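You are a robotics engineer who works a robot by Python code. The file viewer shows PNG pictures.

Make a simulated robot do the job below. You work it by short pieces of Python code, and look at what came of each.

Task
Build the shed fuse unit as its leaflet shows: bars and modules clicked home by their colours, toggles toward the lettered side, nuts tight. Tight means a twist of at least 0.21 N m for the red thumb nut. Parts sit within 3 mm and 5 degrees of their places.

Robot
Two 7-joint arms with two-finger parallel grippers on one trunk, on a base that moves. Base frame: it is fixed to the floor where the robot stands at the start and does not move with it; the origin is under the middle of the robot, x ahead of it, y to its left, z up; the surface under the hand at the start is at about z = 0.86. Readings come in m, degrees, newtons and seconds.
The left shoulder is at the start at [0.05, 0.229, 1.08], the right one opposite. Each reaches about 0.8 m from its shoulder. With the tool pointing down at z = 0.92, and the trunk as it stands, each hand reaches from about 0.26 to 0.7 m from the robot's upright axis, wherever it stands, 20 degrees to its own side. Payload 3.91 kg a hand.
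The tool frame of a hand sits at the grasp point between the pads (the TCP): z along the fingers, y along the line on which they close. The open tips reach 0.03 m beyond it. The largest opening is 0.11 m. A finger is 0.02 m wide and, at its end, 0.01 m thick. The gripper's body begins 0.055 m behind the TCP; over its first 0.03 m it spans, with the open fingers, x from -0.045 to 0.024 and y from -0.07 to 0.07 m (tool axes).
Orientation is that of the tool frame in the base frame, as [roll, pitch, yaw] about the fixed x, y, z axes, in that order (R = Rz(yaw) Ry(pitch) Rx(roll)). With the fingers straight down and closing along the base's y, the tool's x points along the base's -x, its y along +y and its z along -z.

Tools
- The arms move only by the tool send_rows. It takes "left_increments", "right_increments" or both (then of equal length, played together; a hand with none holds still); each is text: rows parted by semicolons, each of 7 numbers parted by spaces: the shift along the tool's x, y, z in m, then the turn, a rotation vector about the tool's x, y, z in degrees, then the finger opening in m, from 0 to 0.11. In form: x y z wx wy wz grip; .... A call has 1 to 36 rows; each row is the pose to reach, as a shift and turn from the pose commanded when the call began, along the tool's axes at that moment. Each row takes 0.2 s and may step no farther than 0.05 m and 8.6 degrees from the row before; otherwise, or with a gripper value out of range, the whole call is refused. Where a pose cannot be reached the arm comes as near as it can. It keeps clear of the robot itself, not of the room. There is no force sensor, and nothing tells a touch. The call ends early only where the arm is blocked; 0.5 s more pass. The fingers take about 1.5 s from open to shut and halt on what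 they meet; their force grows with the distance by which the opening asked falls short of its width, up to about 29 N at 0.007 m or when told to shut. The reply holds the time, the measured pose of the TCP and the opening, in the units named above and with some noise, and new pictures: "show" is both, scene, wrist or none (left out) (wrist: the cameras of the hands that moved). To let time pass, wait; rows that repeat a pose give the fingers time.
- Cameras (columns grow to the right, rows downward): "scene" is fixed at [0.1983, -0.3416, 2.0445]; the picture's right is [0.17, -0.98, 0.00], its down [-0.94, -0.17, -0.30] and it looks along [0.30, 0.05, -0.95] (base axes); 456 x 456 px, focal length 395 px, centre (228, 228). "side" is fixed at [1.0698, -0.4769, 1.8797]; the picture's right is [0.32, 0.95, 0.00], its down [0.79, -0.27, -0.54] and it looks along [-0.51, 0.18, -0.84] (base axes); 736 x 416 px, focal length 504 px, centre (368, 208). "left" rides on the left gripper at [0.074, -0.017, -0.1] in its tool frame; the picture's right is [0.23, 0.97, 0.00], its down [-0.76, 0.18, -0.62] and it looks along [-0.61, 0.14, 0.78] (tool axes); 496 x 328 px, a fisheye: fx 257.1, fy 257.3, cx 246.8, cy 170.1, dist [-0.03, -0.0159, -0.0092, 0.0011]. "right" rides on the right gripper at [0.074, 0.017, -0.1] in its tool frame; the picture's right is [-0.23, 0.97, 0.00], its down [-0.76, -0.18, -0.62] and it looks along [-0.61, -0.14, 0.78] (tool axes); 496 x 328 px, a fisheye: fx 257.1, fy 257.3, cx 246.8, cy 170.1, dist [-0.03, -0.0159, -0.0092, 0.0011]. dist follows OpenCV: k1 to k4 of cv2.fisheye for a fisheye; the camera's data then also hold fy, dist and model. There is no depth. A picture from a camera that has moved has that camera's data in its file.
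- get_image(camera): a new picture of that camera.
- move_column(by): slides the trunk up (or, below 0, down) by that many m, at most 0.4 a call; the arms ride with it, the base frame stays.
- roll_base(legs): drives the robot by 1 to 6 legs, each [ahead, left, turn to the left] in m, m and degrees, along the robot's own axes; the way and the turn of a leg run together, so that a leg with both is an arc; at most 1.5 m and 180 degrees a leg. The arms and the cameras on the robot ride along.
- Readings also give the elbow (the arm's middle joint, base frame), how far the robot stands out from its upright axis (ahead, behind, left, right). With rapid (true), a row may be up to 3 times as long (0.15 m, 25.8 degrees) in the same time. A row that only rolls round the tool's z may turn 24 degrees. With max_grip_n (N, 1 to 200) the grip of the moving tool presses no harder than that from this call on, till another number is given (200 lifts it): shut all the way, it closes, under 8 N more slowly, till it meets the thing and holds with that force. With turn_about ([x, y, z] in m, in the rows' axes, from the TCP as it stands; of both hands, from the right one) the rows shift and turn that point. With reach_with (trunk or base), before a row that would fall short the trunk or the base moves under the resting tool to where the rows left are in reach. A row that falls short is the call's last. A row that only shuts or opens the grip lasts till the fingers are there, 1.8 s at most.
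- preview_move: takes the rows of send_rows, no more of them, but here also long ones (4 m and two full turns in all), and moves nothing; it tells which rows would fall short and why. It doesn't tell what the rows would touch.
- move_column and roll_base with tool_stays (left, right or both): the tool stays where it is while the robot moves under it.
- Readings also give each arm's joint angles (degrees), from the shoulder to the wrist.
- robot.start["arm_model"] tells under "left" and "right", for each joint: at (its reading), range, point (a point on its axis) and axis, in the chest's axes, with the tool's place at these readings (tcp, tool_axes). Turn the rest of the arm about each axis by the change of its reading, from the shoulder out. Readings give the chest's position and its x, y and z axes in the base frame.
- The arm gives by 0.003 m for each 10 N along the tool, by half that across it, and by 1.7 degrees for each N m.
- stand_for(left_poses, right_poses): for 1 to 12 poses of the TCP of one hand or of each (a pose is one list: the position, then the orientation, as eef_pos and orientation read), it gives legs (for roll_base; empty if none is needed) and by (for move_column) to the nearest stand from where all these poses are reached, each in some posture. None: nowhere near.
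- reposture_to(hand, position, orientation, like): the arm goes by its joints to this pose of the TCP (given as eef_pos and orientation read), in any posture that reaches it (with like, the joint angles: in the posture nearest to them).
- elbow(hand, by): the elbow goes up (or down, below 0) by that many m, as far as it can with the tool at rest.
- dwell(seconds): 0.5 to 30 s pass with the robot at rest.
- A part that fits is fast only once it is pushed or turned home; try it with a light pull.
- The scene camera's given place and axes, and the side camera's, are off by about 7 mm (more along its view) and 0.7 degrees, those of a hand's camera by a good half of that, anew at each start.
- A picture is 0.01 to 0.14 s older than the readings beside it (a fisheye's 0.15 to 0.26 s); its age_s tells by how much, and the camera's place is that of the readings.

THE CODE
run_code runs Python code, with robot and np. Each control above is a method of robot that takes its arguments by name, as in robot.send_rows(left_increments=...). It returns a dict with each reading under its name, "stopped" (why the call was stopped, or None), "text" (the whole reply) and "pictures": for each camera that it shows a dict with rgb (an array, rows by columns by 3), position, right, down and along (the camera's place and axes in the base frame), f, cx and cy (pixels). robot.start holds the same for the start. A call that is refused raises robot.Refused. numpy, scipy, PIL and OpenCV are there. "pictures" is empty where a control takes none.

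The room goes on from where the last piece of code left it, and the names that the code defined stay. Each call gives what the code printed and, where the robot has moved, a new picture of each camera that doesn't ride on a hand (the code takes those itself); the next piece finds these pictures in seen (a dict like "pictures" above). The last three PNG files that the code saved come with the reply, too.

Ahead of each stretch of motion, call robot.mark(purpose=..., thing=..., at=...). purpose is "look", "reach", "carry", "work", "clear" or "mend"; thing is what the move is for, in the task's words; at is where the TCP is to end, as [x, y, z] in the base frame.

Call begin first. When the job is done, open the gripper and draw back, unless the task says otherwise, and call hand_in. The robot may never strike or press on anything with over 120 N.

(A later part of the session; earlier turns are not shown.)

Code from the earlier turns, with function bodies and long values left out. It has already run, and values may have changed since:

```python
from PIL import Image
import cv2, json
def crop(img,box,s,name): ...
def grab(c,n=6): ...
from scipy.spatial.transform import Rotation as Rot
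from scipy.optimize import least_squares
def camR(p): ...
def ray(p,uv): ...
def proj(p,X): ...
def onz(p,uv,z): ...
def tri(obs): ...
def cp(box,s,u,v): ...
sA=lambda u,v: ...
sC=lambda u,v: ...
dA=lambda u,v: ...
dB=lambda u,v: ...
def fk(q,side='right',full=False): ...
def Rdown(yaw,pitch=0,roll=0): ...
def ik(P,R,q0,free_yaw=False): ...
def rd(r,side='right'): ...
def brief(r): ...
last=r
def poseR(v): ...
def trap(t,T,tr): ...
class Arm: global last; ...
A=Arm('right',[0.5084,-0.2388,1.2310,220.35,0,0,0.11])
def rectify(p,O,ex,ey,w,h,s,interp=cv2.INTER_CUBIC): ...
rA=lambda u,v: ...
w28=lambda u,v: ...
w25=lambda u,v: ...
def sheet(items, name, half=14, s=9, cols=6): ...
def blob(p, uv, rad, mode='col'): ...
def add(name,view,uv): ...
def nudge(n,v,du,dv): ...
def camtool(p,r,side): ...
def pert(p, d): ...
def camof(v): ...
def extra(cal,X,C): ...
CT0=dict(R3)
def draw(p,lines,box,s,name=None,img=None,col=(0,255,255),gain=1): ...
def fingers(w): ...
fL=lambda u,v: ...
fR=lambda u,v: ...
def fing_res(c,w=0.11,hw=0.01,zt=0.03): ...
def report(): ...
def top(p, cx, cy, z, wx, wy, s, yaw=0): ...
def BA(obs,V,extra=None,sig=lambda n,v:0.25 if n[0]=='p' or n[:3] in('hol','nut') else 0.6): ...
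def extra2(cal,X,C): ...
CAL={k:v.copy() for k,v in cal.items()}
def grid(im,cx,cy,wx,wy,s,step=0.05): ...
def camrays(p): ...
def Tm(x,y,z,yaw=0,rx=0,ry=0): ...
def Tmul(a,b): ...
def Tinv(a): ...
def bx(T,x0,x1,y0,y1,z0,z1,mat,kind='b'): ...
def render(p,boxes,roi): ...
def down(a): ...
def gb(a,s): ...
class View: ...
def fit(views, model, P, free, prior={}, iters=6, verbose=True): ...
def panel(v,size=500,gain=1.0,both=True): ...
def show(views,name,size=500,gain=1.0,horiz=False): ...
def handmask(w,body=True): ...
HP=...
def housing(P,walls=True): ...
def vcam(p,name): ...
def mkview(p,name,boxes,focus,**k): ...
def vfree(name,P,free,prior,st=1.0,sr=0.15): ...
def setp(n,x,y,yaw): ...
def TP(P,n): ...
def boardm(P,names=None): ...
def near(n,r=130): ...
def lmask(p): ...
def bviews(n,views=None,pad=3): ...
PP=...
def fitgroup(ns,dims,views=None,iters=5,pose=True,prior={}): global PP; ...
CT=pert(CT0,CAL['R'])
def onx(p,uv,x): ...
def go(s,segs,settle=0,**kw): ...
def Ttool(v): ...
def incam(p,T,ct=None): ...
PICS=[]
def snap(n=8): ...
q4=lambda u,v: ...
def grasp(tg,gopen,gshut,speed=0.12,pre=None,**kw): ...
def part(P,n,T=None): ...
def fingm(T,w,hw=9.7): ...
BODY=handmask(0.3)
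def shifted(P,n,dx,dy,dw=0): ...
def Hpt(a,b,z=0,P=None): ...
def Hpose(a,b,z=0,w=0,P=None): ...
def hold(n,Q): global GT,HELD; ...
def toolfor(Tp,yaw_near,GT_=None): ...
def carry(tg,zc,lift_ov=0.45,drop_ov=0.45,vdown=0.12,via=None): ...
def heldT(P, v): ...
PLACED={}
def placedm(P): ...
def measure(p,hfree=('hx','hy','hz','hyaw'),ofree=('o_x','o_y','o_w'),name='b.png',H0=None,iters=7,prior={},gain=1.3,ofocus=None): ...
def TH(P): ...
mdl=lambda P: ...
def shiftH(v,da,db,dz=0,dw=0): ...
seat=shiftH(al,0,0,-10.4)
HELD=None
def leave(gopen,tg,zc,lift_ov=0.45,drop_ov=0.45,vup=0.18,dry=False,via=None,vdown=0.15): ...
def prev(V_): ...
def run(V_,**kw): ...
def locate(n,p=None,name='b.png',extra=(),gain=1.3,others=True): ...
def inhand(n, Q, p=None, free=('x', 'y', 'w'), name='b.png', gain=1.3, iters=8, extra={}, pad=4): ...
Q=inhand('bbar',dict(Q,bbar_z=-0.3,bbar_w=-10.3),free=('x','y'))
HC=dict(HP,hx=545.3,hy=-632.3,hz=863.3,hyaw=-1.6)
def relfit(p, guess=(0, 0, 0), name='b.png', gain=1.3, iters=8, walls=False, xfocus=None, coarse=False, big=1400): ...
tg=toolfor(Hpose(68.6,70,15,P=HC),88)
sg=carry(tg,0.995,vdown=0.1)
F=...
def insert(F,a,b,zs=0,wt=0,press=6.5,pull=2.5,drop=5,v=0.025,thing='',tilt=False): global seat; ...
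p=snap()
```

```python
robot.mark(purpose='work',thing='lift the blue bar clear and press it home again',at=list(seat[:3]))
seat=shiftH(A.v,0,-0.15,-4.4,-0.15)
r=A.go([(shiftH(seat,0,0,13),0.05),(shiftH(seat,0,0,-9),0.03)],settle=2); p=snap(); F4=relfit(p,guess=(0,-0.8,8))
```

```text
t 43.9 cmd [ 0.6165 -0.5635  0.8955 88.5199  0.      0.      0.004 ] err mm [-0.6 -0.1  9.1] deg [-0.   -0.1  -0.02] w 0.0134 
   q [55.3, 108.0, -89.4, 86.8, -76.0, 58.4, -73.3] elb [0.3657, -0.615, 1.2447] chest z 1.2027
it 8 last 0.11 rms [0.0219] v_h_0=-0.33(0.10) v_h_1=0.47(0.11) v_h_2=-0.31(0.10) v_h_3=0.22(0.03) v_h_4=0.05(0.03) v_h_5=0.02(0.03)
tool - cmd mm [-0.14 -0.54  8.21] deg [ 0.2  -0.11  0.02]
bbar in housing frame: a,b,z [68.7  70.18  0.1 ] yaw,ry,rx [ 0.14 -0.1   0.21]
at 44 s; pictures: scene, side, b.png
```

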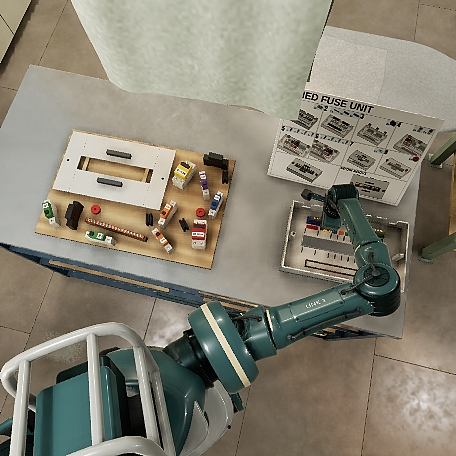

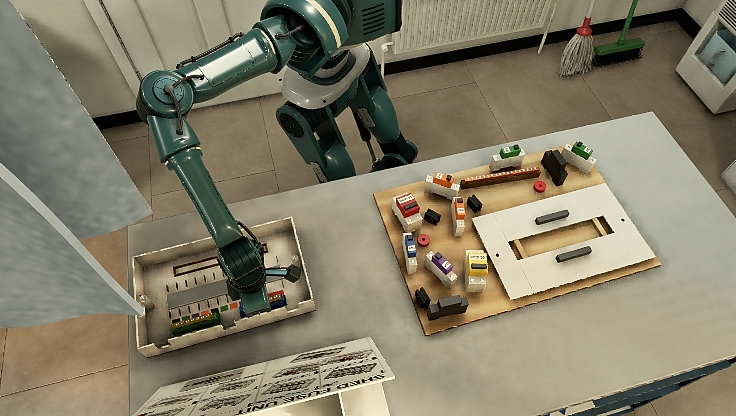

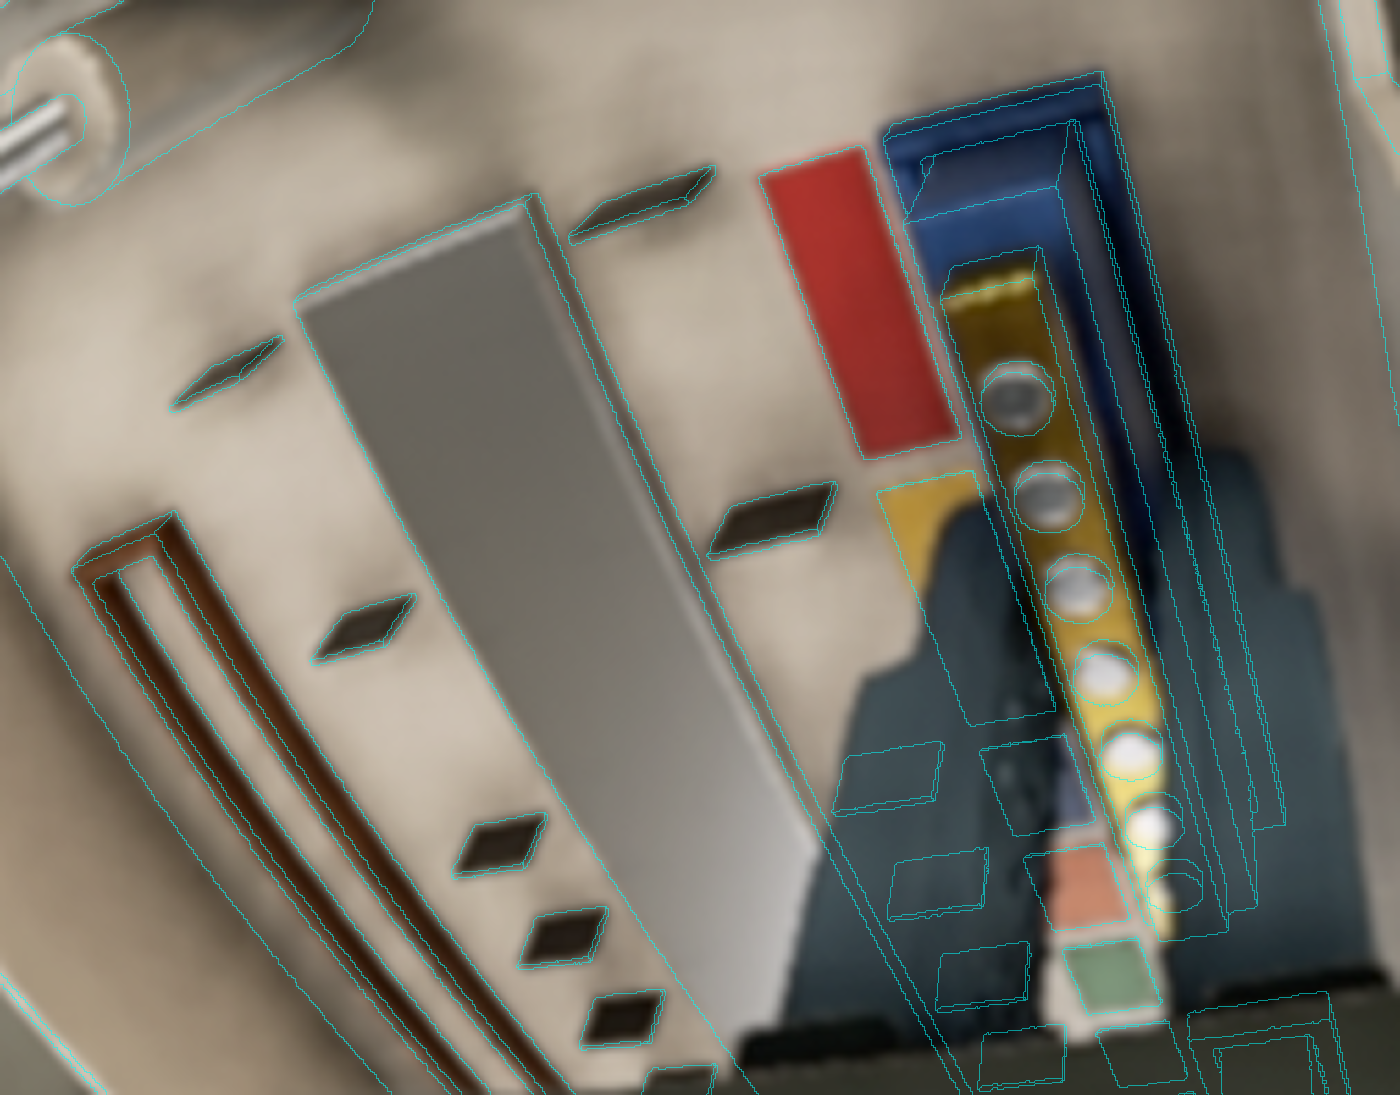

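```python
robot.mark(purpose='work',thing='light pull on the blue bar',at=list(seat[:3]))
r=A.go([(shiftH(seat,0,0,2.0),0.03)],settle=2); p=snap(); F5=relfit(p,guess=(0,-0.6,-2),big=700)
```

```text
t 45.2 cmd [ 0.6165 -0.5635  0.9065 88.5199  0.      0.      0.004 ] err mm [ 0.5 -0.   1.4] deg [-0.   -0.    0.08] w 0.0134 
   q [55.1, 108.6, -88.7, 87.6, -76.3, 58.8, -73.0] elb [0.359, -0.6144, 1.2466] chest z 1.201
it 8 last 0.22 rms [0.0215] v_h_0=-0.06(0.10) v_h_1=1.33(0.11) v_h_2=-1.05(0.10) v_h_3=0.24(0.03) v_h_4=-0.00(0.03) v_h_5=-0.07(0.03)
tool - cmd mm [-0.03 -0.55 -0.7 ] deg [ 0.25 -0.02  0.05]
bbar in housing frame: a,b,z [68.75 70.19  2.19] yaw,ry,rx [ 0.17 -0.01  0.25]
at 45 s; pictures: scene, side, b.png
```

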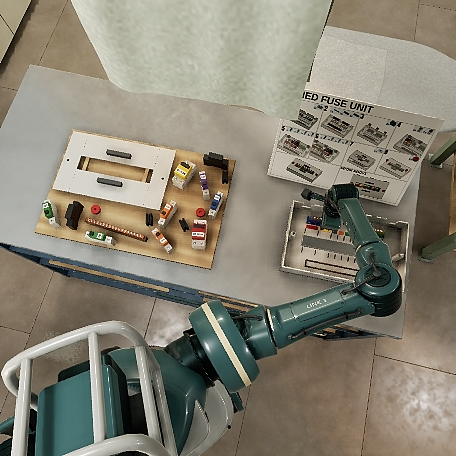

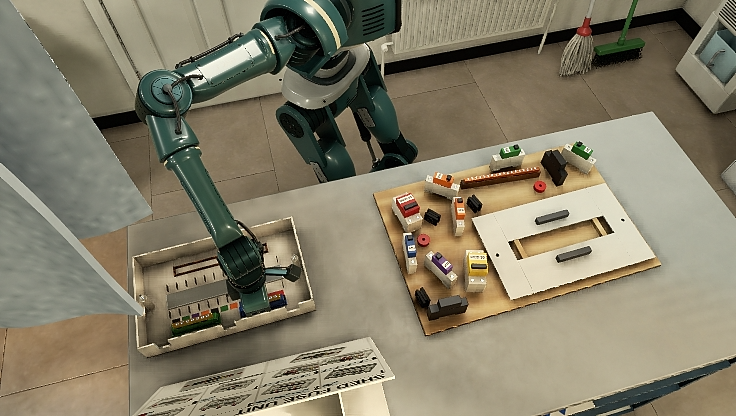

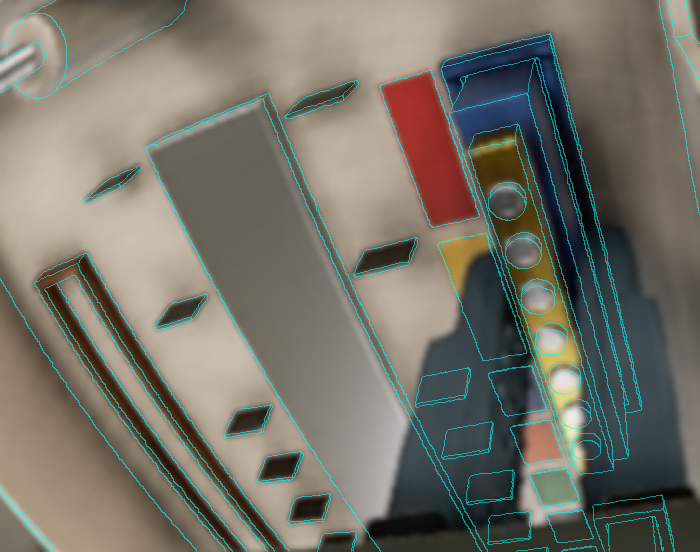

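```python
seat=shiftH(A.v,-0.05,-0.15,-2.1,-0.15)
robot.mark(purpose='work',thing='lift the blue bar clear, press it home again, light pull',at=list(seat[:3]))
def chain(*legs):
    # legs: (segs, hold rows)
    v0=A.v.copy(); out=[]
    for sg,h in legs:
        V_=A.traj(sg); out+=[V_]+[V_[-1]]*h; A.v=V_[-1].copy()
    A.v=v0; return np.vstack(out)
V_=chain(([(shiftH(seat,0,0,35),0.08),(shiftH(seat,0,0,10),0.06),(shiftH(seat,0,0,-11),0.025,0.25)],2),([(shiftH(seat,0,0,1.0),0.025)],2))
r=A.send(V_); p=snap(); F6=relfit(p,guess=(0,-0.6,-1.5),big=700)
```

```text
t 49.7 cmd [ 0.6165 -0.5636  0.9054 88.3699  0.      0.      0.004 ] err mm [0.8 1.7 1.4] deg [-0.   -0.1   0.23] w 0.0134 
   q [53.7, 108.9, -87.4, 87.7, -75.7, 58.8, -73.1] elb [0.3589, -0.6129, 1.2467] chest z 1.197
it 6 last 0.04 rms [0.0223] v_h_0=-0.22(0.10) v_h_1=0.52(0.11) v_h_2=-0.17(0.10) v_h_3=0.22(0.03) v_h_4=0.05(0.03) v_h_5=-0.22(0.03)
tool - cmd mm [-0.09 -0.51 -1.35] deg [0.24 0.04 0.2 ]
bbar in housing frame: a,b,z [68.6  70.08  0.44] yaw,ry,rx [0.17 0.05 0.23]
at 50 s; pictures: scene, side, b.png
```

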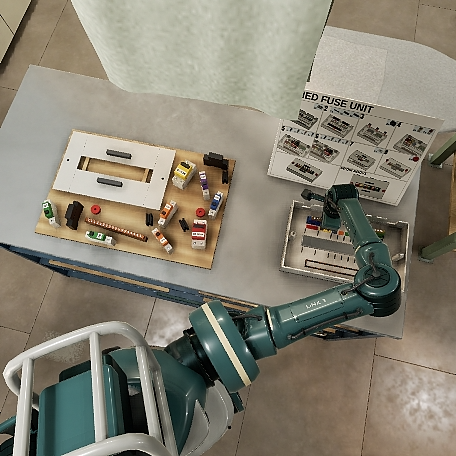

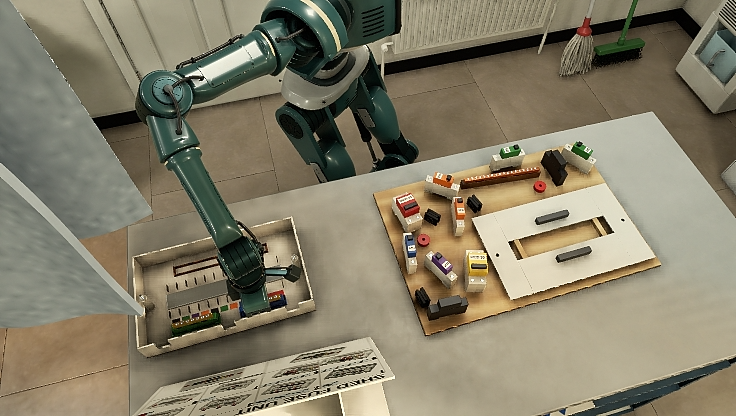

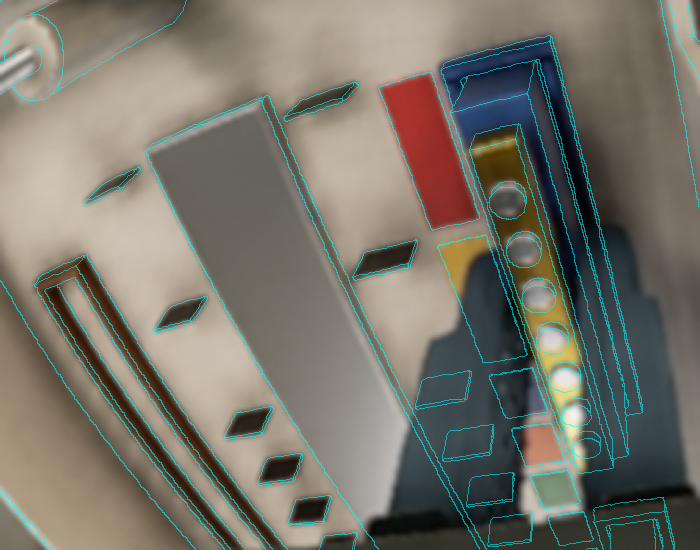

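```python
r=A.go([(shiftH(A.v,0,0,0.5),0.025)],settle=2); p=snap(); F7=relfit(p,guess=(0,-0.6,-1.5),big=700)
def slip(pa,pb):
    # shift of the held part in the picture between two hand pictures (px)
    hb=part(PP,HELD,Tmul(Ttool(pa['cmd']),GT)); m=(down((render(pa,hb,(0,0,496,328))>0).astype(np.float32))>0.99)&~handmask(pa['w'])
    a,b=[cv2.cvtColor(x['rgb'],cv2.COLOR_RGB2GRAY).astype(np.float32) for x in(pa,pb)]
    _,W=cv2.findTransformECC(a,b,np.eye(2,3,dtype=np.float32),cv2.MOTION_TRANSLATION,(3,60,1e-5),m.astype(np.uint8),1); return np.round(W[:,2],2)
for q in PICS[-7:]: print(q['cmd'][2],slip(PICS[-7],q))
```

```text
t 50.4 cmd [ 0.6165 -0.5636  0.9059 88.3699  0.      0.      0.004 ] err mm [0.6 0.4 1.7] deg [-0.   -0.    0.23] w 0.0134 
   q [53.7, 109.0, -87.3, 87.8, -75.7, 58.9, -73.1] elb [0.3589, -0.6129, 1.2467] chest z 1.197
it 8 last 0.29 rms [0.0218] v_h_0=-0.45(0.10) v_h_1=0.94(0.11) v_h_2=-0.83(0.10) v_h_3=0.24(0.03) v_h_4=0.14(0.03) v_h_5=-0.17(0.03)
tool - cmd mm [-0.06 -0.39 -0.6 ] deg [ 0.23 -0.07  0.22]
bbar in housing frame: a,b,z [68.69 70.19  1.69] yaw,ry,rx [ 0.19 -0.06  0.23]
0.9186 [0. 0.]
0.9068896887743698 [0.14 0.01]
0.9088896887743698 [0.06 0.01]
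0.8954896887743699 [ 0.13 -0.  ]
0.9064896887743699 [ 0.16 -0.01]
0.9053896887743699 [ 0.19 -0.08]
0.9058896887743698 [ 0.18 -0.08]
at 50 s; pictures: scene, side, b.png
```

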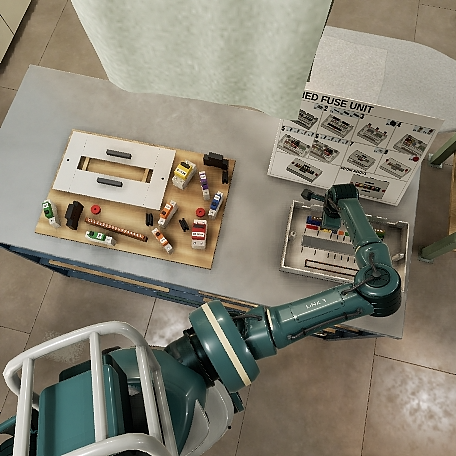

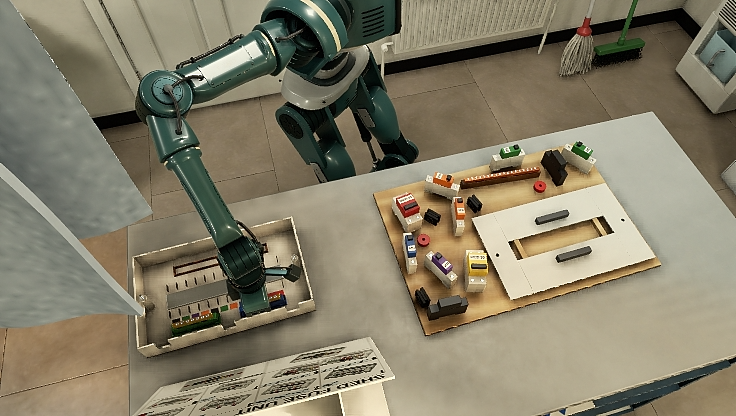

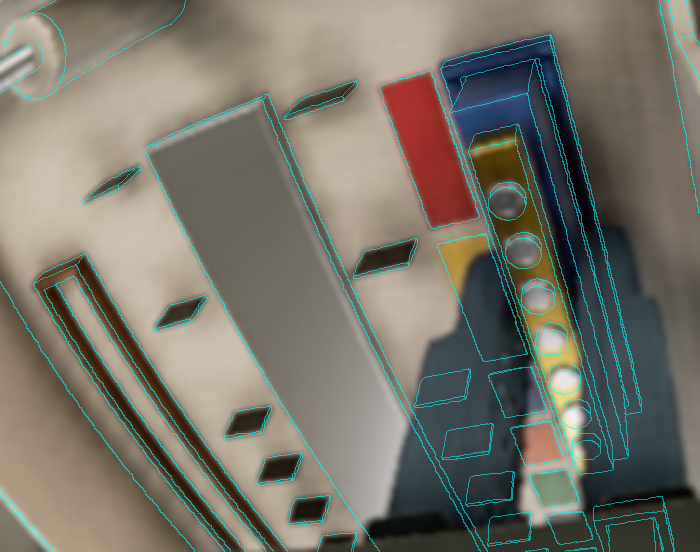

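```python
print([(i,round(q['cmd'][2],4),q['age_s']) for i,q in enumerate(PICS)])
def barfit(q,n,GT0,free=('o_x','o_y','o_z')):
    global GT
    old=GT; GT=GT0
    P=dict(PP,o_x=0.,o_y=0.,o_z=0.,o_w=0.,o_rx=0.,o_ry=0.)
    mdl=lambda P:part(P,n,heldT(P,q['cmd']))
    hm=handmask(q['w']); bs=mdl(P)
    v=View(q,None,bs[2:],hide=hm,hp=2.5,pad=4)
    P=fit([v],mdl,P,{k:.3 for k in free},iters=10); T=Tmul(Tinv(Ttool(q['cmd'])),heldT(P,q['cmd'])); GT=old
    print(n,'in tool',np.round(T[1]*1e3,2)); return v
GTg=(GT[0],np.array([1.13,-0.42,40.9])*1e-3)
vs=[barfit(PICS[i],'gbar',GTg) for i in(2,3,4)]+[barfit(PICS[i],'bbar',GT) for i in(7,10,13)]
show(vs,'a.png',260)
HELD='gbar'; GTb=GT; GT=GTg; PLACED.pop('gbar')
for i in (3,4): relfit(PICS[i],guess=(0,0,6.5 if i==3 else -2),big=700)
HELD='bbar'; GT=GTb; PLACED['gbar']=(68.6,-70,0,0)
a=np.hstack([PICS[3]['rgb'][40:150,180:280],PICS[10]['rgb'][40:150,180:280]]); Image.fromarray((255*(a/255.)**.55).astype(np.uint8)).resize((1600,880),Image.BICUBIC).save('b.png')
```

```text
[(0, np.float64(0.975), 0.225), (1, np.float64(0.905), 0.232), (2, np.float64(0.9216), 0.246), (3, np.float64(0.8977), 0.253), (4, np.float64(0.9062), 0.224), (5, np.float64(0.96), 0.242), (6, np.float64(0.904), 0.249), (7, np.float64(0.9186), 0.232), (8, np.float64(0.9069), 0.241), (9, np.float64(0.9089), 0.244), (10, np.float64(0.8955), 0.252), (11, np.float64(0.9065), 0.256), (12, np.float64(0.9054), 0.238), (13, np.float64(0.9059), 0.24)]
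it 9 last 0.06 rms [0.0542] o_x=0.72(0.32) o_y=2.80(0.68) o_z=4.24(1.16)
gbar in tool [ 3.93  0.3  36.66]
it 10 last 0.08 rms [0.0543] o_x=0.76(0.33) o_y=2.88(0.67) o_z=4.35(1.14)
gbar in tool [ 4.01  0.34 36.55]
it 6 last 0.02 rms [0.0544] o_x=0.79(0.32) o_y=2.99(0.68) o_z=4.53(1.10)
gbar in tool [ 4.12  0.37 36.37]
it 10 last 1.84 rms [0.0549] o_x=0.92(0.35) o_y=2.81(0.76) o_z=3.47(1.24)
bbar in tool [ 2.62  0.39 36.83]
it 9 last 0.02 rms [0.0535] o_x=0.86(0.35) o_y=2.71(0.72) o_z=3.37(1.19)
bbar in tool [ 2.52  0.32 36.93]
it 10 last 1.05 rms [0.0518] o_x=0.89(0.33) o_y=2.74(0.68) o_z=3.33(1.14)
bbar in tool [ 2.55  0.36 36.97]
it 8 last 0.15 rms [0.0193] v_h_0=0.73(0.06) v_h_1=0.01(0.07) v_h_2=0.12(0.06) v_h_3=0.15(0.02) v_h_4=-0.27(0.02) v_h_5=0.14(0.02)
tool - cmd mm [0.16 0.16 6.2 ] deg [ 0.18  0.08 -0.28]
gbar in housing frame: a,b,z [ 68.66 -69.89  -0.34] yaw,ry,rx [-0.11  0.08  0.17]
it 8 last 0.12 rms [0.0193] v_h_0=0.73(0.06) v_h_1=-0.05(0.07) v_h_2=0.02(0.06) v_h_3=0.12(0.02) v_h_4=-0.26(0.02) v_h_5=0.13(0.02)
tool - cmd mm [ 0.2   0.21 -2.22] deg [ 0.15  0.09 -0.26]
gbar in housing frame: a,b,z [ 68.68 -69.87  -0.26] yaw,ry,rx [-0.1   0.09  0.14]
at 50 s; pictures: a.png, b.png
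```

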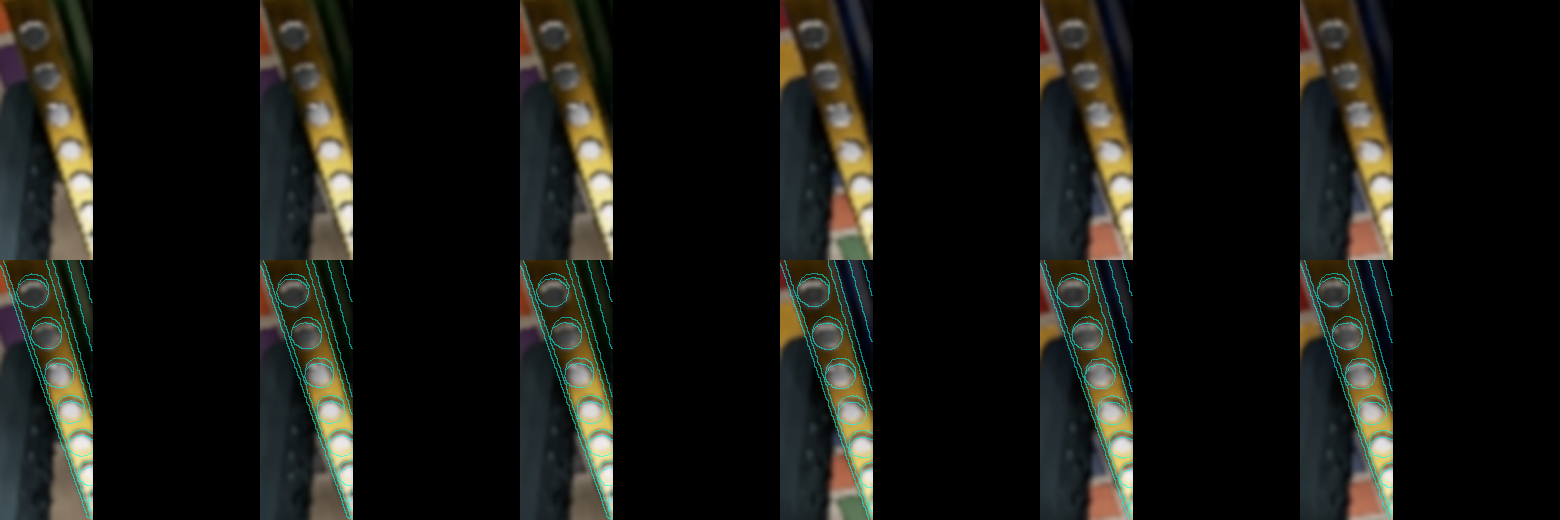

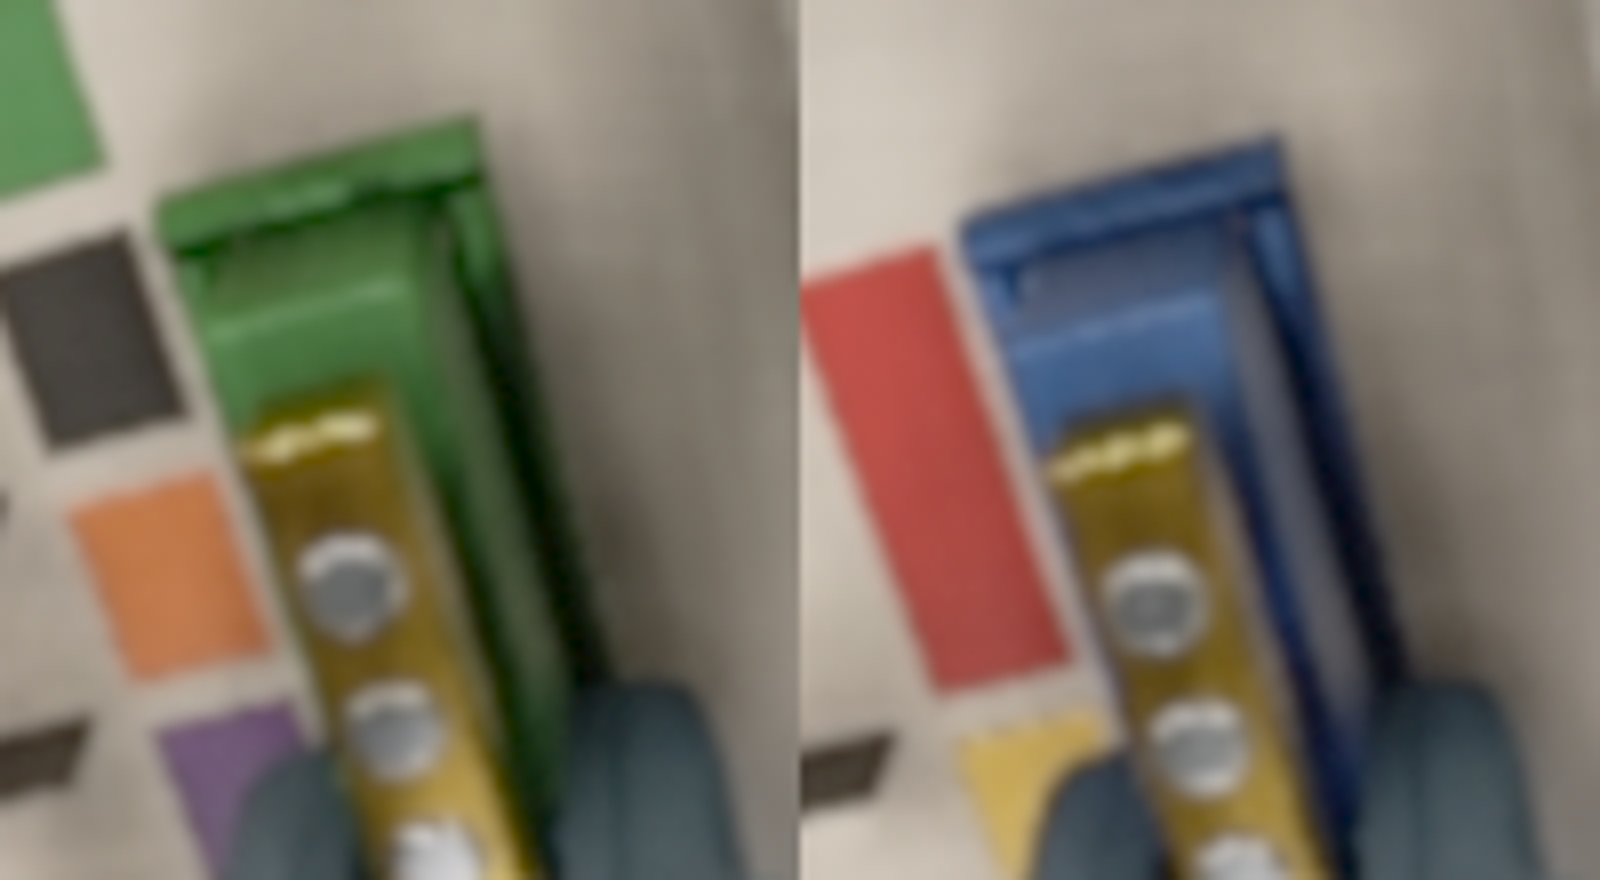

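```python
def rawtool(q):
    c=q['raw'] if 'raw' in q else q
    Tc=(camR(CT0).T,CT0['position']); return Tmul((camR(c).T,c['position']),Tinv(Tc))
for i,q in enumerate(PICS):
    R,t=rawtool(q); print(i,q['r']['time'],round(q['cmd'][2],4),'cam-based',np.round((t-q['cmd'][:3])*1e3,2),np.round(Rot.from_matrix(R@poseR(q['cmd']).T).as_rotvec(degrees=True),2),'reading',np.round((np.array(q['r']['right_eef_pos'])-q['cmd'][:3])*1e3,1))
print(last['text'])
```

```text
0 15.7 0.975 cam-based [0.46 0.95 1.75] [-0.1   0.04  0.02] reading [0.3 1.5 1.1]
1 17.8 0.905 cam-based [1.58 0.44 0.52] [ 0.05 -0.05 -0.34] reading [-0.3  0.3  0.3]
2 22.2 0.9216 cam-based [-0.1   0.99  1.45] [ 0.08  0.03 -0.32] reading [-0.6  1.4  0.3]
3 24.3 0.8977 cam-based [1.   1.38 8.72] [ 0.09 -0.01 -0.49] reading [-0.3  0.9  6.5]
4 25.6 0.9062 cam-based [0.94 1.34 0.16] [ 0.07  0.03 -0.48] reading [-0.3  1.  -2. ]
5 30.8 0.96 cam-based [1.85 1.59 1.  ] [-0.03 -0.25  0.02] reading [1.2 1.2 0.9]
6 33.1 0.904 cam-based [1.01 0.51 0.91] [ 0.06 -0.22 -0.14] reading [ 1.  -0.4  0. ]
7 38.0 0.9186 cam-based [ 1.72 -0.54  0.79] [ 0.03 -0.21 -0.42] reading [ 0.2  0.5 -0.7]
8 40.7 0.9069 cam-based [0.59 1.41 1.65] [-0.06 -0.12 -0.12] reading [0.8 0.1 0. ]
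9 41.6 0.9089 cam-based [0.39 1.01 1.05] [ 0.05 -0.26 -0.17] reading [ 1.  -0.3  0.4]
10 43.9 0.8955 cam-based [ 1.6   0.85 10.3 ] [ 0.03 -0.19 -0.07] reading [-0.6 -0.1  9.1]
11 45.2 0.9065 cam-based [1.29 1.63 1.08] [-0.01 -0.18  0.01] reading [ 0.5 -0.   1.4]
12 49.7 0.9054 cam-based [-0.02  1.41  1.51] [ 0.05 -0.11  0.12] reading [0.8 1.7 1.4]
13 50.4 0.9059 cam-based [1.3  1.38 1.58] [-0.02 -0.15  0.17] reading [0.6 0.4 1.7]
time: 50.4
left_eef_pos: [0.1481, 0.3493, 1.2714]
left_orientation: [-179.9, -0.1, -104.7]
left_width: 0.1101
left_joint angles: [139.1, 51.3, -114.0, 81.1, -62.9, 109.9, -116.7]
left_elbow: [-0.1188, 0.2754, 1.3491]
right_eef_pos: [0.6171, -0.5632, 0.9076]
right_orientation: [180.0, 0.0, 88.6]
right_width: 0.0134
right_joint angles: [53.7, 109.0, -87.3, 87.8, -75.7, 58.9, -73.1]
right_elbow: [0.3589, -0.6129, 1.2467]
right joints allow a turn about the tool's z of: [250.0, -100.0]
trunk travel left (down, up): [-0.42, 0.083]
robot x, y, heading: [0.0333, -0.1986, 40.3]
stands out: [0.498, 0.295, 0.527, 0.711]
chest position: [0.0303, -0.2009, 1.197]
chest axes: [[0.7623, 0.6472, 0.0], [-0.6472, 0.7623, 0.0001], [0.0001, 0.0, 1.0]]
at 50 s; pictures: none, as the robot has not moved
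```

```python
seat=A.W(z=0.9043); seat=shiftH(seat,0,-0.15,0,0)
robot.mark(purpose='work',thing='lift the blue bar clear and press it home again',at=list(seat[:3]))
V_=chain(([(shiftH(seat,0,0,60),0.1),(shiftH(seat,0,0,12),0.08),(shiftH(seat,0,0,-12.5),0.02,0.25)],3))
r=A.send(V_); p=snap(); F8=relfit(p,guess=(0,-0.6,11.8),big=700); print(slip(PICS[7],p))
robot.mark(purpose='work',thing='light pull on the blue bar',at=list(seat[:3]))
r=A.go([(shiftH(seat,0,0,0.9),0.02)],settle=3); p=snap(); F9=relfit(p,guess=(0,-0.6,-1.2),big=700); print(slip(PICS[7],p))
```

```text
t 54.5 cmd [ 0.6165 -0.5638  0.8918 88.3699  0.      0.      0.004 ] err mm [ 0.3  1.4 13.1] deg [-0.   -0.1   0.13] w 0.0134 
   q [53.9, 108.3, -88.0, 86.9, -75.5, 58.5, -73.5] elb [0.358, -0.6145, 1.242] chest z 1.1988
it 5 last 0.05 rms [0.0213] v_h_0=-0.39(0.09) v_h_1=0.41(0.11) v_h_2=-0.13(0.10) v_h_3=0.24(0.03) v_h_4=0.11(0.03) v_h_5=-0.12(0.02)
tool - cmd mm [-0.1  -0.39 11.81] deg [ 0.23 -0.07  0.16]
bbar in housing frame: a,b,z [68.66 70.05  0.01] yaw,ry,rx [ 0.13 -0.06  0.24]
[ 0.19 -0.05]
t 56.4 cmd [ 0.6165 -0.5638  0.9052 88.3699  0.      0.      0.004 ] err mm [-0.3  0.2  0.1] deg [-0.   -0.    0.23] w 0.0134 
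   q [53.7, 108.8, -87.5, 87.7, -75.7, 58.7, -73.1] elb [0.3606, -0.6136, 1.2482] chest z 1.1968
it 7 last 0.04 rms [0.0222] v_h_0=-0.59(0.10) v_h_1=0.48(0.11) v_h_2=-0.55(0.09) v_h_3=0.19(0.03) v_h_4=0.16(0.03) v_h_5=-0.18(0.02)
tool - cmd mm [-0.13 -0.27 -0.75] deg [ 0.18 -0.06  0.24]
bbar in housing frame: a,b,z [68.62 70.13  0.85] yaw,ry,rx [ 0.21 -0.06  0.18]
[ 0.25 -0.09]
at 56 s; pictures: scene, side, b.png
```

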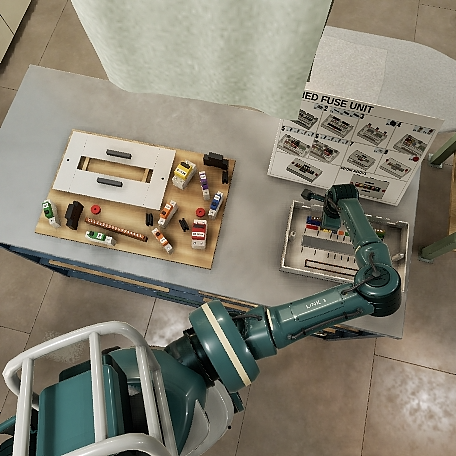

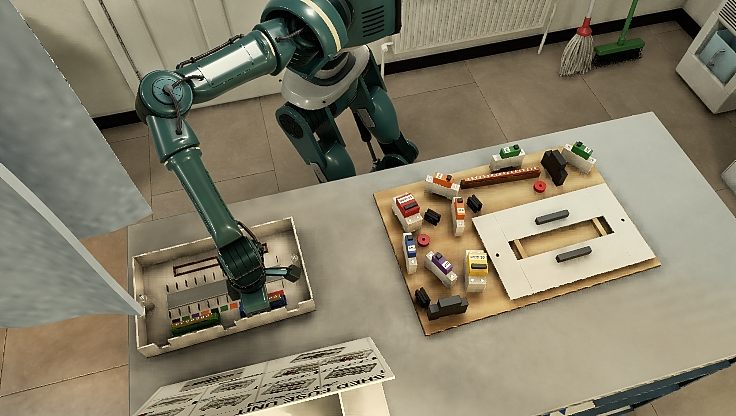

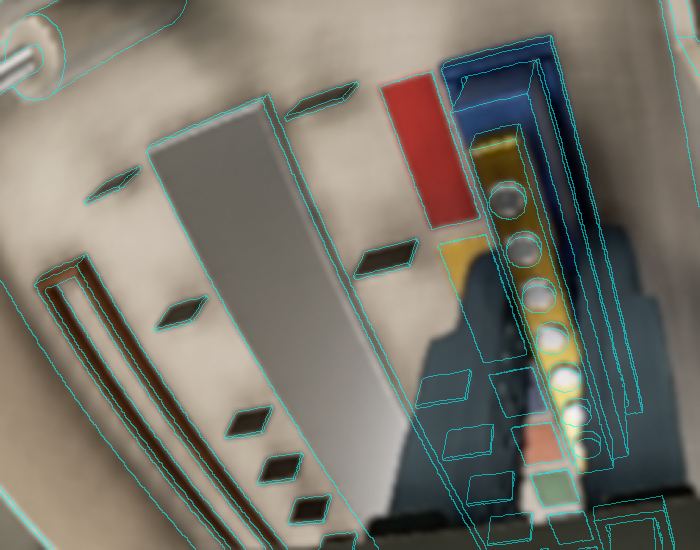

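```python
def warpcmp(qa,qb,z=9.7,x0=12,x1=43,hw=3.3):
    # shift (tool frame, mm) of the metal strip in picture b against picture a
    xs,ys=np.meshgrid(np.arange(x0,x1,0.25),np.arange(-hw,hw,0.25)-0.4); Xp=np.stack([xs,ys,np.full_like(xs,z)],-1)*1e-3
    from scipy.ndimage import map_coordinates
    def smp(q,d):
        uv=proj(CT,Xp+np.array(d)*1e-3); return np.stack([map_coordinates(q['rgb'][...,c].astype(float),[uv[...,1],uv[...,0]],order=3) for c in range(3)],-1)
    def hp(a): return a-cv2.GaussianBlur(a,(0,0),8)
    a=hp(smp(qa,[0,0,0]))
    def f(d):
        b=hp(smp(qb,d)); return (b*(a*b).sum()/(b*b).sum()-a).ravel()
    s=least_squares(f,[-1.3,0,0],diff_step=None,x_scale=0.1,loss='soft_l1',f_scale=8); return np.round(s.x,2),round(float(np.sqrt(np.mean(s.fun**2))),1)
for ia,ib in [(2,7),(3,10),(4,11),(3,14),(1,6)]:
    print(ia,ib,warpcmp(PICS[ia],PICS[ib]),warpcmp(PICS[ia],PICS[ib],x0=-12,hw=2.5))
# the two seated bars in the fixed side picture
Dn=pert(grab('side',8),CAL['D']); crop(Dn['rgb'],(160,280,300,345),10,'a.png')
```

```text
2 7 (array([-0.87, -0.02, -0.76]), 7.8) (array([-0.96,  0.  , -0.56]), 8.6)
3 10 (array([-0.67,  0.19, -1.28]), 7.4) (array([-0.96,  0.06, -0.64]), 8.7)
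4 11 (array([-0.57,  0.26, -1.51]), 7.6) (array([-0.94,  0.1 , -0.68]), 8.8)
3 14 (array([-0.67,  0.18, -1.22]), 7.9) (array([-0.96,  0.08, -0.59]), 9.0)
1 6 (array([-1.9 , -0.39,  1.02]), 11.1) (array([-1.92, -0.47,  1.09]), 13.4)
at 56 s; pictures: a.png
```

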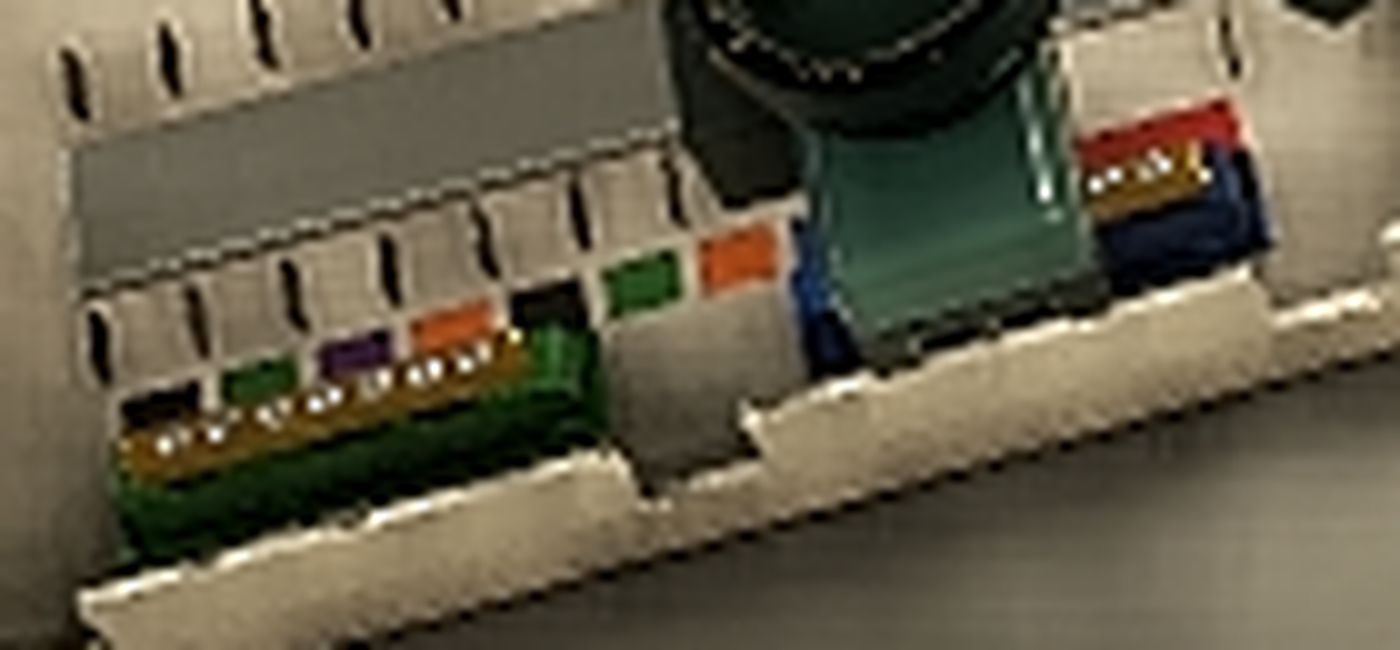

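```python
robot.mark(purpose='mend',thing='grip the blue bar higher',at=list(A.W(dz=0.003)[:3]))
o=A.W(g=0.02); u=A.W(o,dz=0.003); c=A.W(u,g=0.004)
r=A.send(np.vstack([o,A.W(o,dz=0.0015),u,u,c,c,c])); p=snap(); F10=relfit(p,guess=(0,-0.4,-0.7),big=700)
def warpd(qa,qb,z=9.7,x0=-12,x1=43,hw=2.5,d0=(0,0,0),only=None):
    xs,ys=np.meshgrid(np.arange(x0,x1,0.25),np.arange(-hw,hw,0.25)-0.4); Xp=np.stack([xs,ys,np.full_like(xs,z)],-1)*1e-3
    from scipy.ndimage import map_coordinates
    def smp(q,d):
        uv=proj(CT,Xp+np.array(d)*1e-3); return np.stack([map_coordinates(q['rgb'][...,c].astype(float),[uv[...,1],uv[...,0]],order=3) for c in range(3)],-1)
    def hp(a): return a-cv2.GaussianBlur(a,(0,0),8)
    a=hp(smp(qa,[0,0,0]))
    def f(d):
        b=hp(smp(qb,d if only is None else [0,0,d[0]])); return (b*(a*b).sum()/(b*b).sum()-a).ravel()
    s=least_squares(f,list(d0) if only is None else [d0[2]],x_scale=0.1,loss='soft_l1',f_scale=8); return np.round(s.x,2),round(float(np.sqrt(np.mean(s.fun**2))),1)
print(warpd(PICS[14],p,d0=(0,0,4)),warpd(PICS[14],p,d0=(0,0,4),only=True))
```

```text
t 58.6 cmd [ 0.6165 -0.5638  0.9082 88.3699  0.      0.      0.004 ] err mm [0.5 1.2 0.7] deg [-0.11 -0.2  -0.07] w 0.0134 
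   q [53.7, 109.1, -87.1, 87.9, -75.7, 59.1, -72.9] elb [0.3591, -0.616, 1.2474] chest z 1.1968
it 7 last 0.01 rms [0.022] v_h_0=0.16(0.10) v_h_1=0.25(0.11) v_h_2=0.26(0.10) v_h_3=0.21(0.03) v_h_4=-0.07(0.03) v_h_5=-0.04(0.03)
tool - cmd mm [ 0.01 -0.4  -1.05] deg [ 0.22  0.02 -0.01]
bbar in housing frame: a,b,z [68.7  70.03  3.55] yaw,ry,rx [-0.04  0.03  0.22]
(array([-0.14, -0.07,  3.21]), 7.4) (array([2.95]), 7.4)
at 59 s; pictures: scene, side, b.png
```

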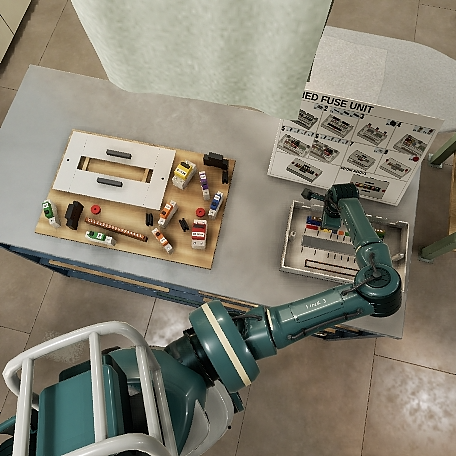

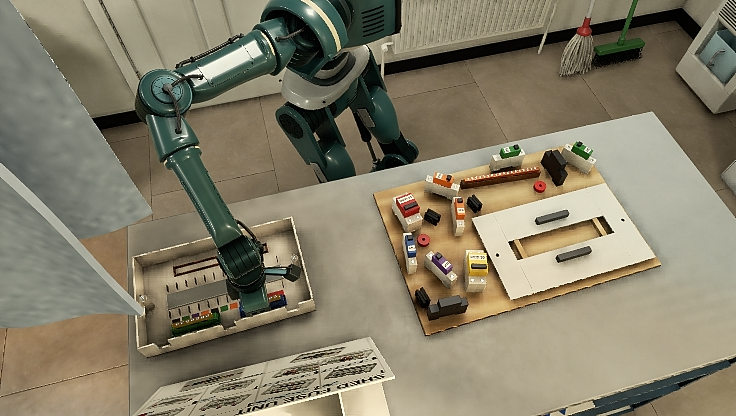

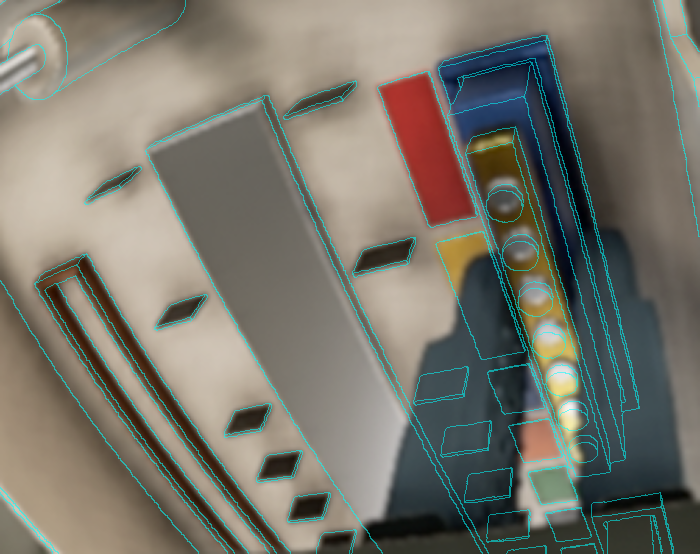

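```python
GT=(GT[0],GT[1]+np.array([-0.1,0,3.15])*1e-3); pr=PICS[-1]
seat=A.W(dz=-0.0004)
robot.mark(purpose='work',thing='press the blue bar home',at=list(seat[:3]))
r=A.go([(shiftH(seat,0,0,-8),0.02)],settle=3); p=snap(); F11=relfit(p,guess=(0,-0.4,7),big=700); print(warpd(pr,p,z=12.8))
```

```text
t 60.1 cmd [ 0.6165 -0.5638  0.8998 88.3699  0.      0.      0.004 ] err mm [-0.2  0.4  7.7] deg [-0.11 -0.2  -0.07] w 0.0134 
   q [53.5, 108.8, -87.3, 87.4, -75.4, 58.8, -73.2] elb [0.3603, -0.6111, 1.2473] chest z 1.1975
it 8 last 0.11 rms [0.0213] v_h_0=-0.29(0.10) v_h_1=0.68(0.11) v_h_2=0.33(0.10) v_h_3=0.30(0.03) v_h_4=0.05(0.03) v_h_5=0.11(0.02)
tool - cmd mm [-0.24 -0.55  6.74] deg [ 0.26 -0.18 -0.06]
bbar in housing frame: a,b,z [68.61 69.82 -0.22] yaw,ry,rx [-0.09 -0.17  0.26]
(array([-0.01, -0.  ,  0.02]), 1.1)
at 60 s; pictures: scene, side, b.png
```

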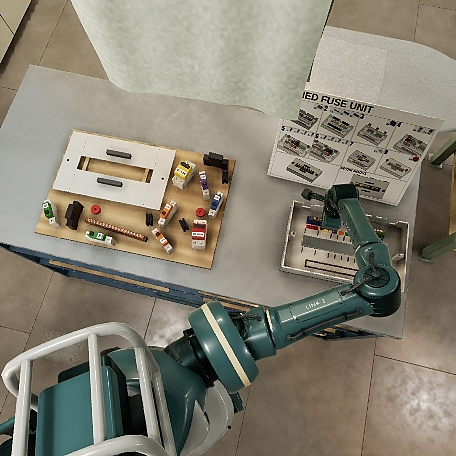

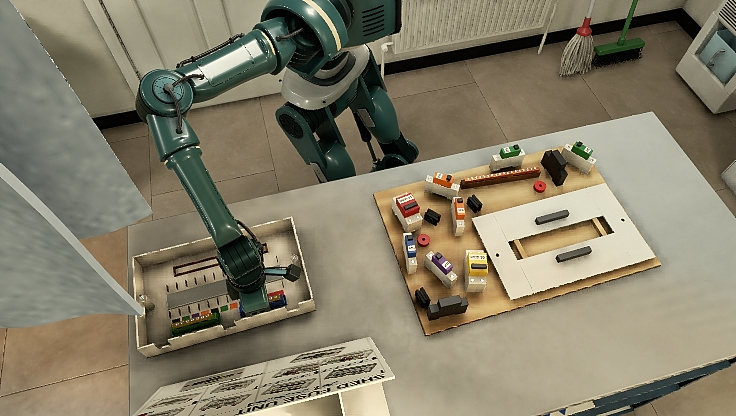

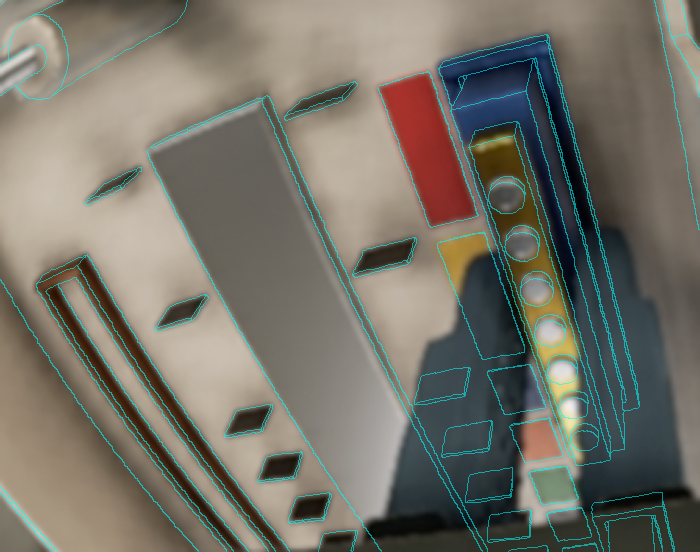

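```python
robot.mark(purpose='work',thing='light pull on the blue bar',at=list(seat[:3]))
r=A.go([(A.W(z=0.9088),0.02)],settle=3); p=snap(); F12=relfit(p,guess=(0,-0.4,-1.5),big=700); print(warpd(pr,p,z=12.8))
```

```text
t 62.5 cmd [ 0.6165 -0.5638  0.9088 88.3699  0.      0.      0.004 ] err mm [0.8 0.3 2.7] deg [-0.11 -0.2  -0.07] w 0.0134 
   q [53.4, 109.4, -86.5, 88.0, -75.6, 59.5, -72.9] elb [0.3599, -0.6124, 1.2488] chest z 1.1986
it 8 last 0.11 rms [0.0221] v_h_0=-0.21(0.10) v_h_1=0.09(0.12) v_h_2=0.72(0.10) v_h_3=0.22(0.03) v_h_4=0.03(0.03) v_h_5=0.01(0.03)
tool - cmd mm [-0.18 -0.49 -2.33] deg [ 0.21 -0.08  0.01]
bbar in housing frame: a,b,z [68.59 69.84 -0.28] yaw,ry,rx [-0.02 -0.08  0.21]
(array([ 0.  ,  0.02, -0.  ]), 1.8)
at 63 s; pictures: scene, side, b.png
```

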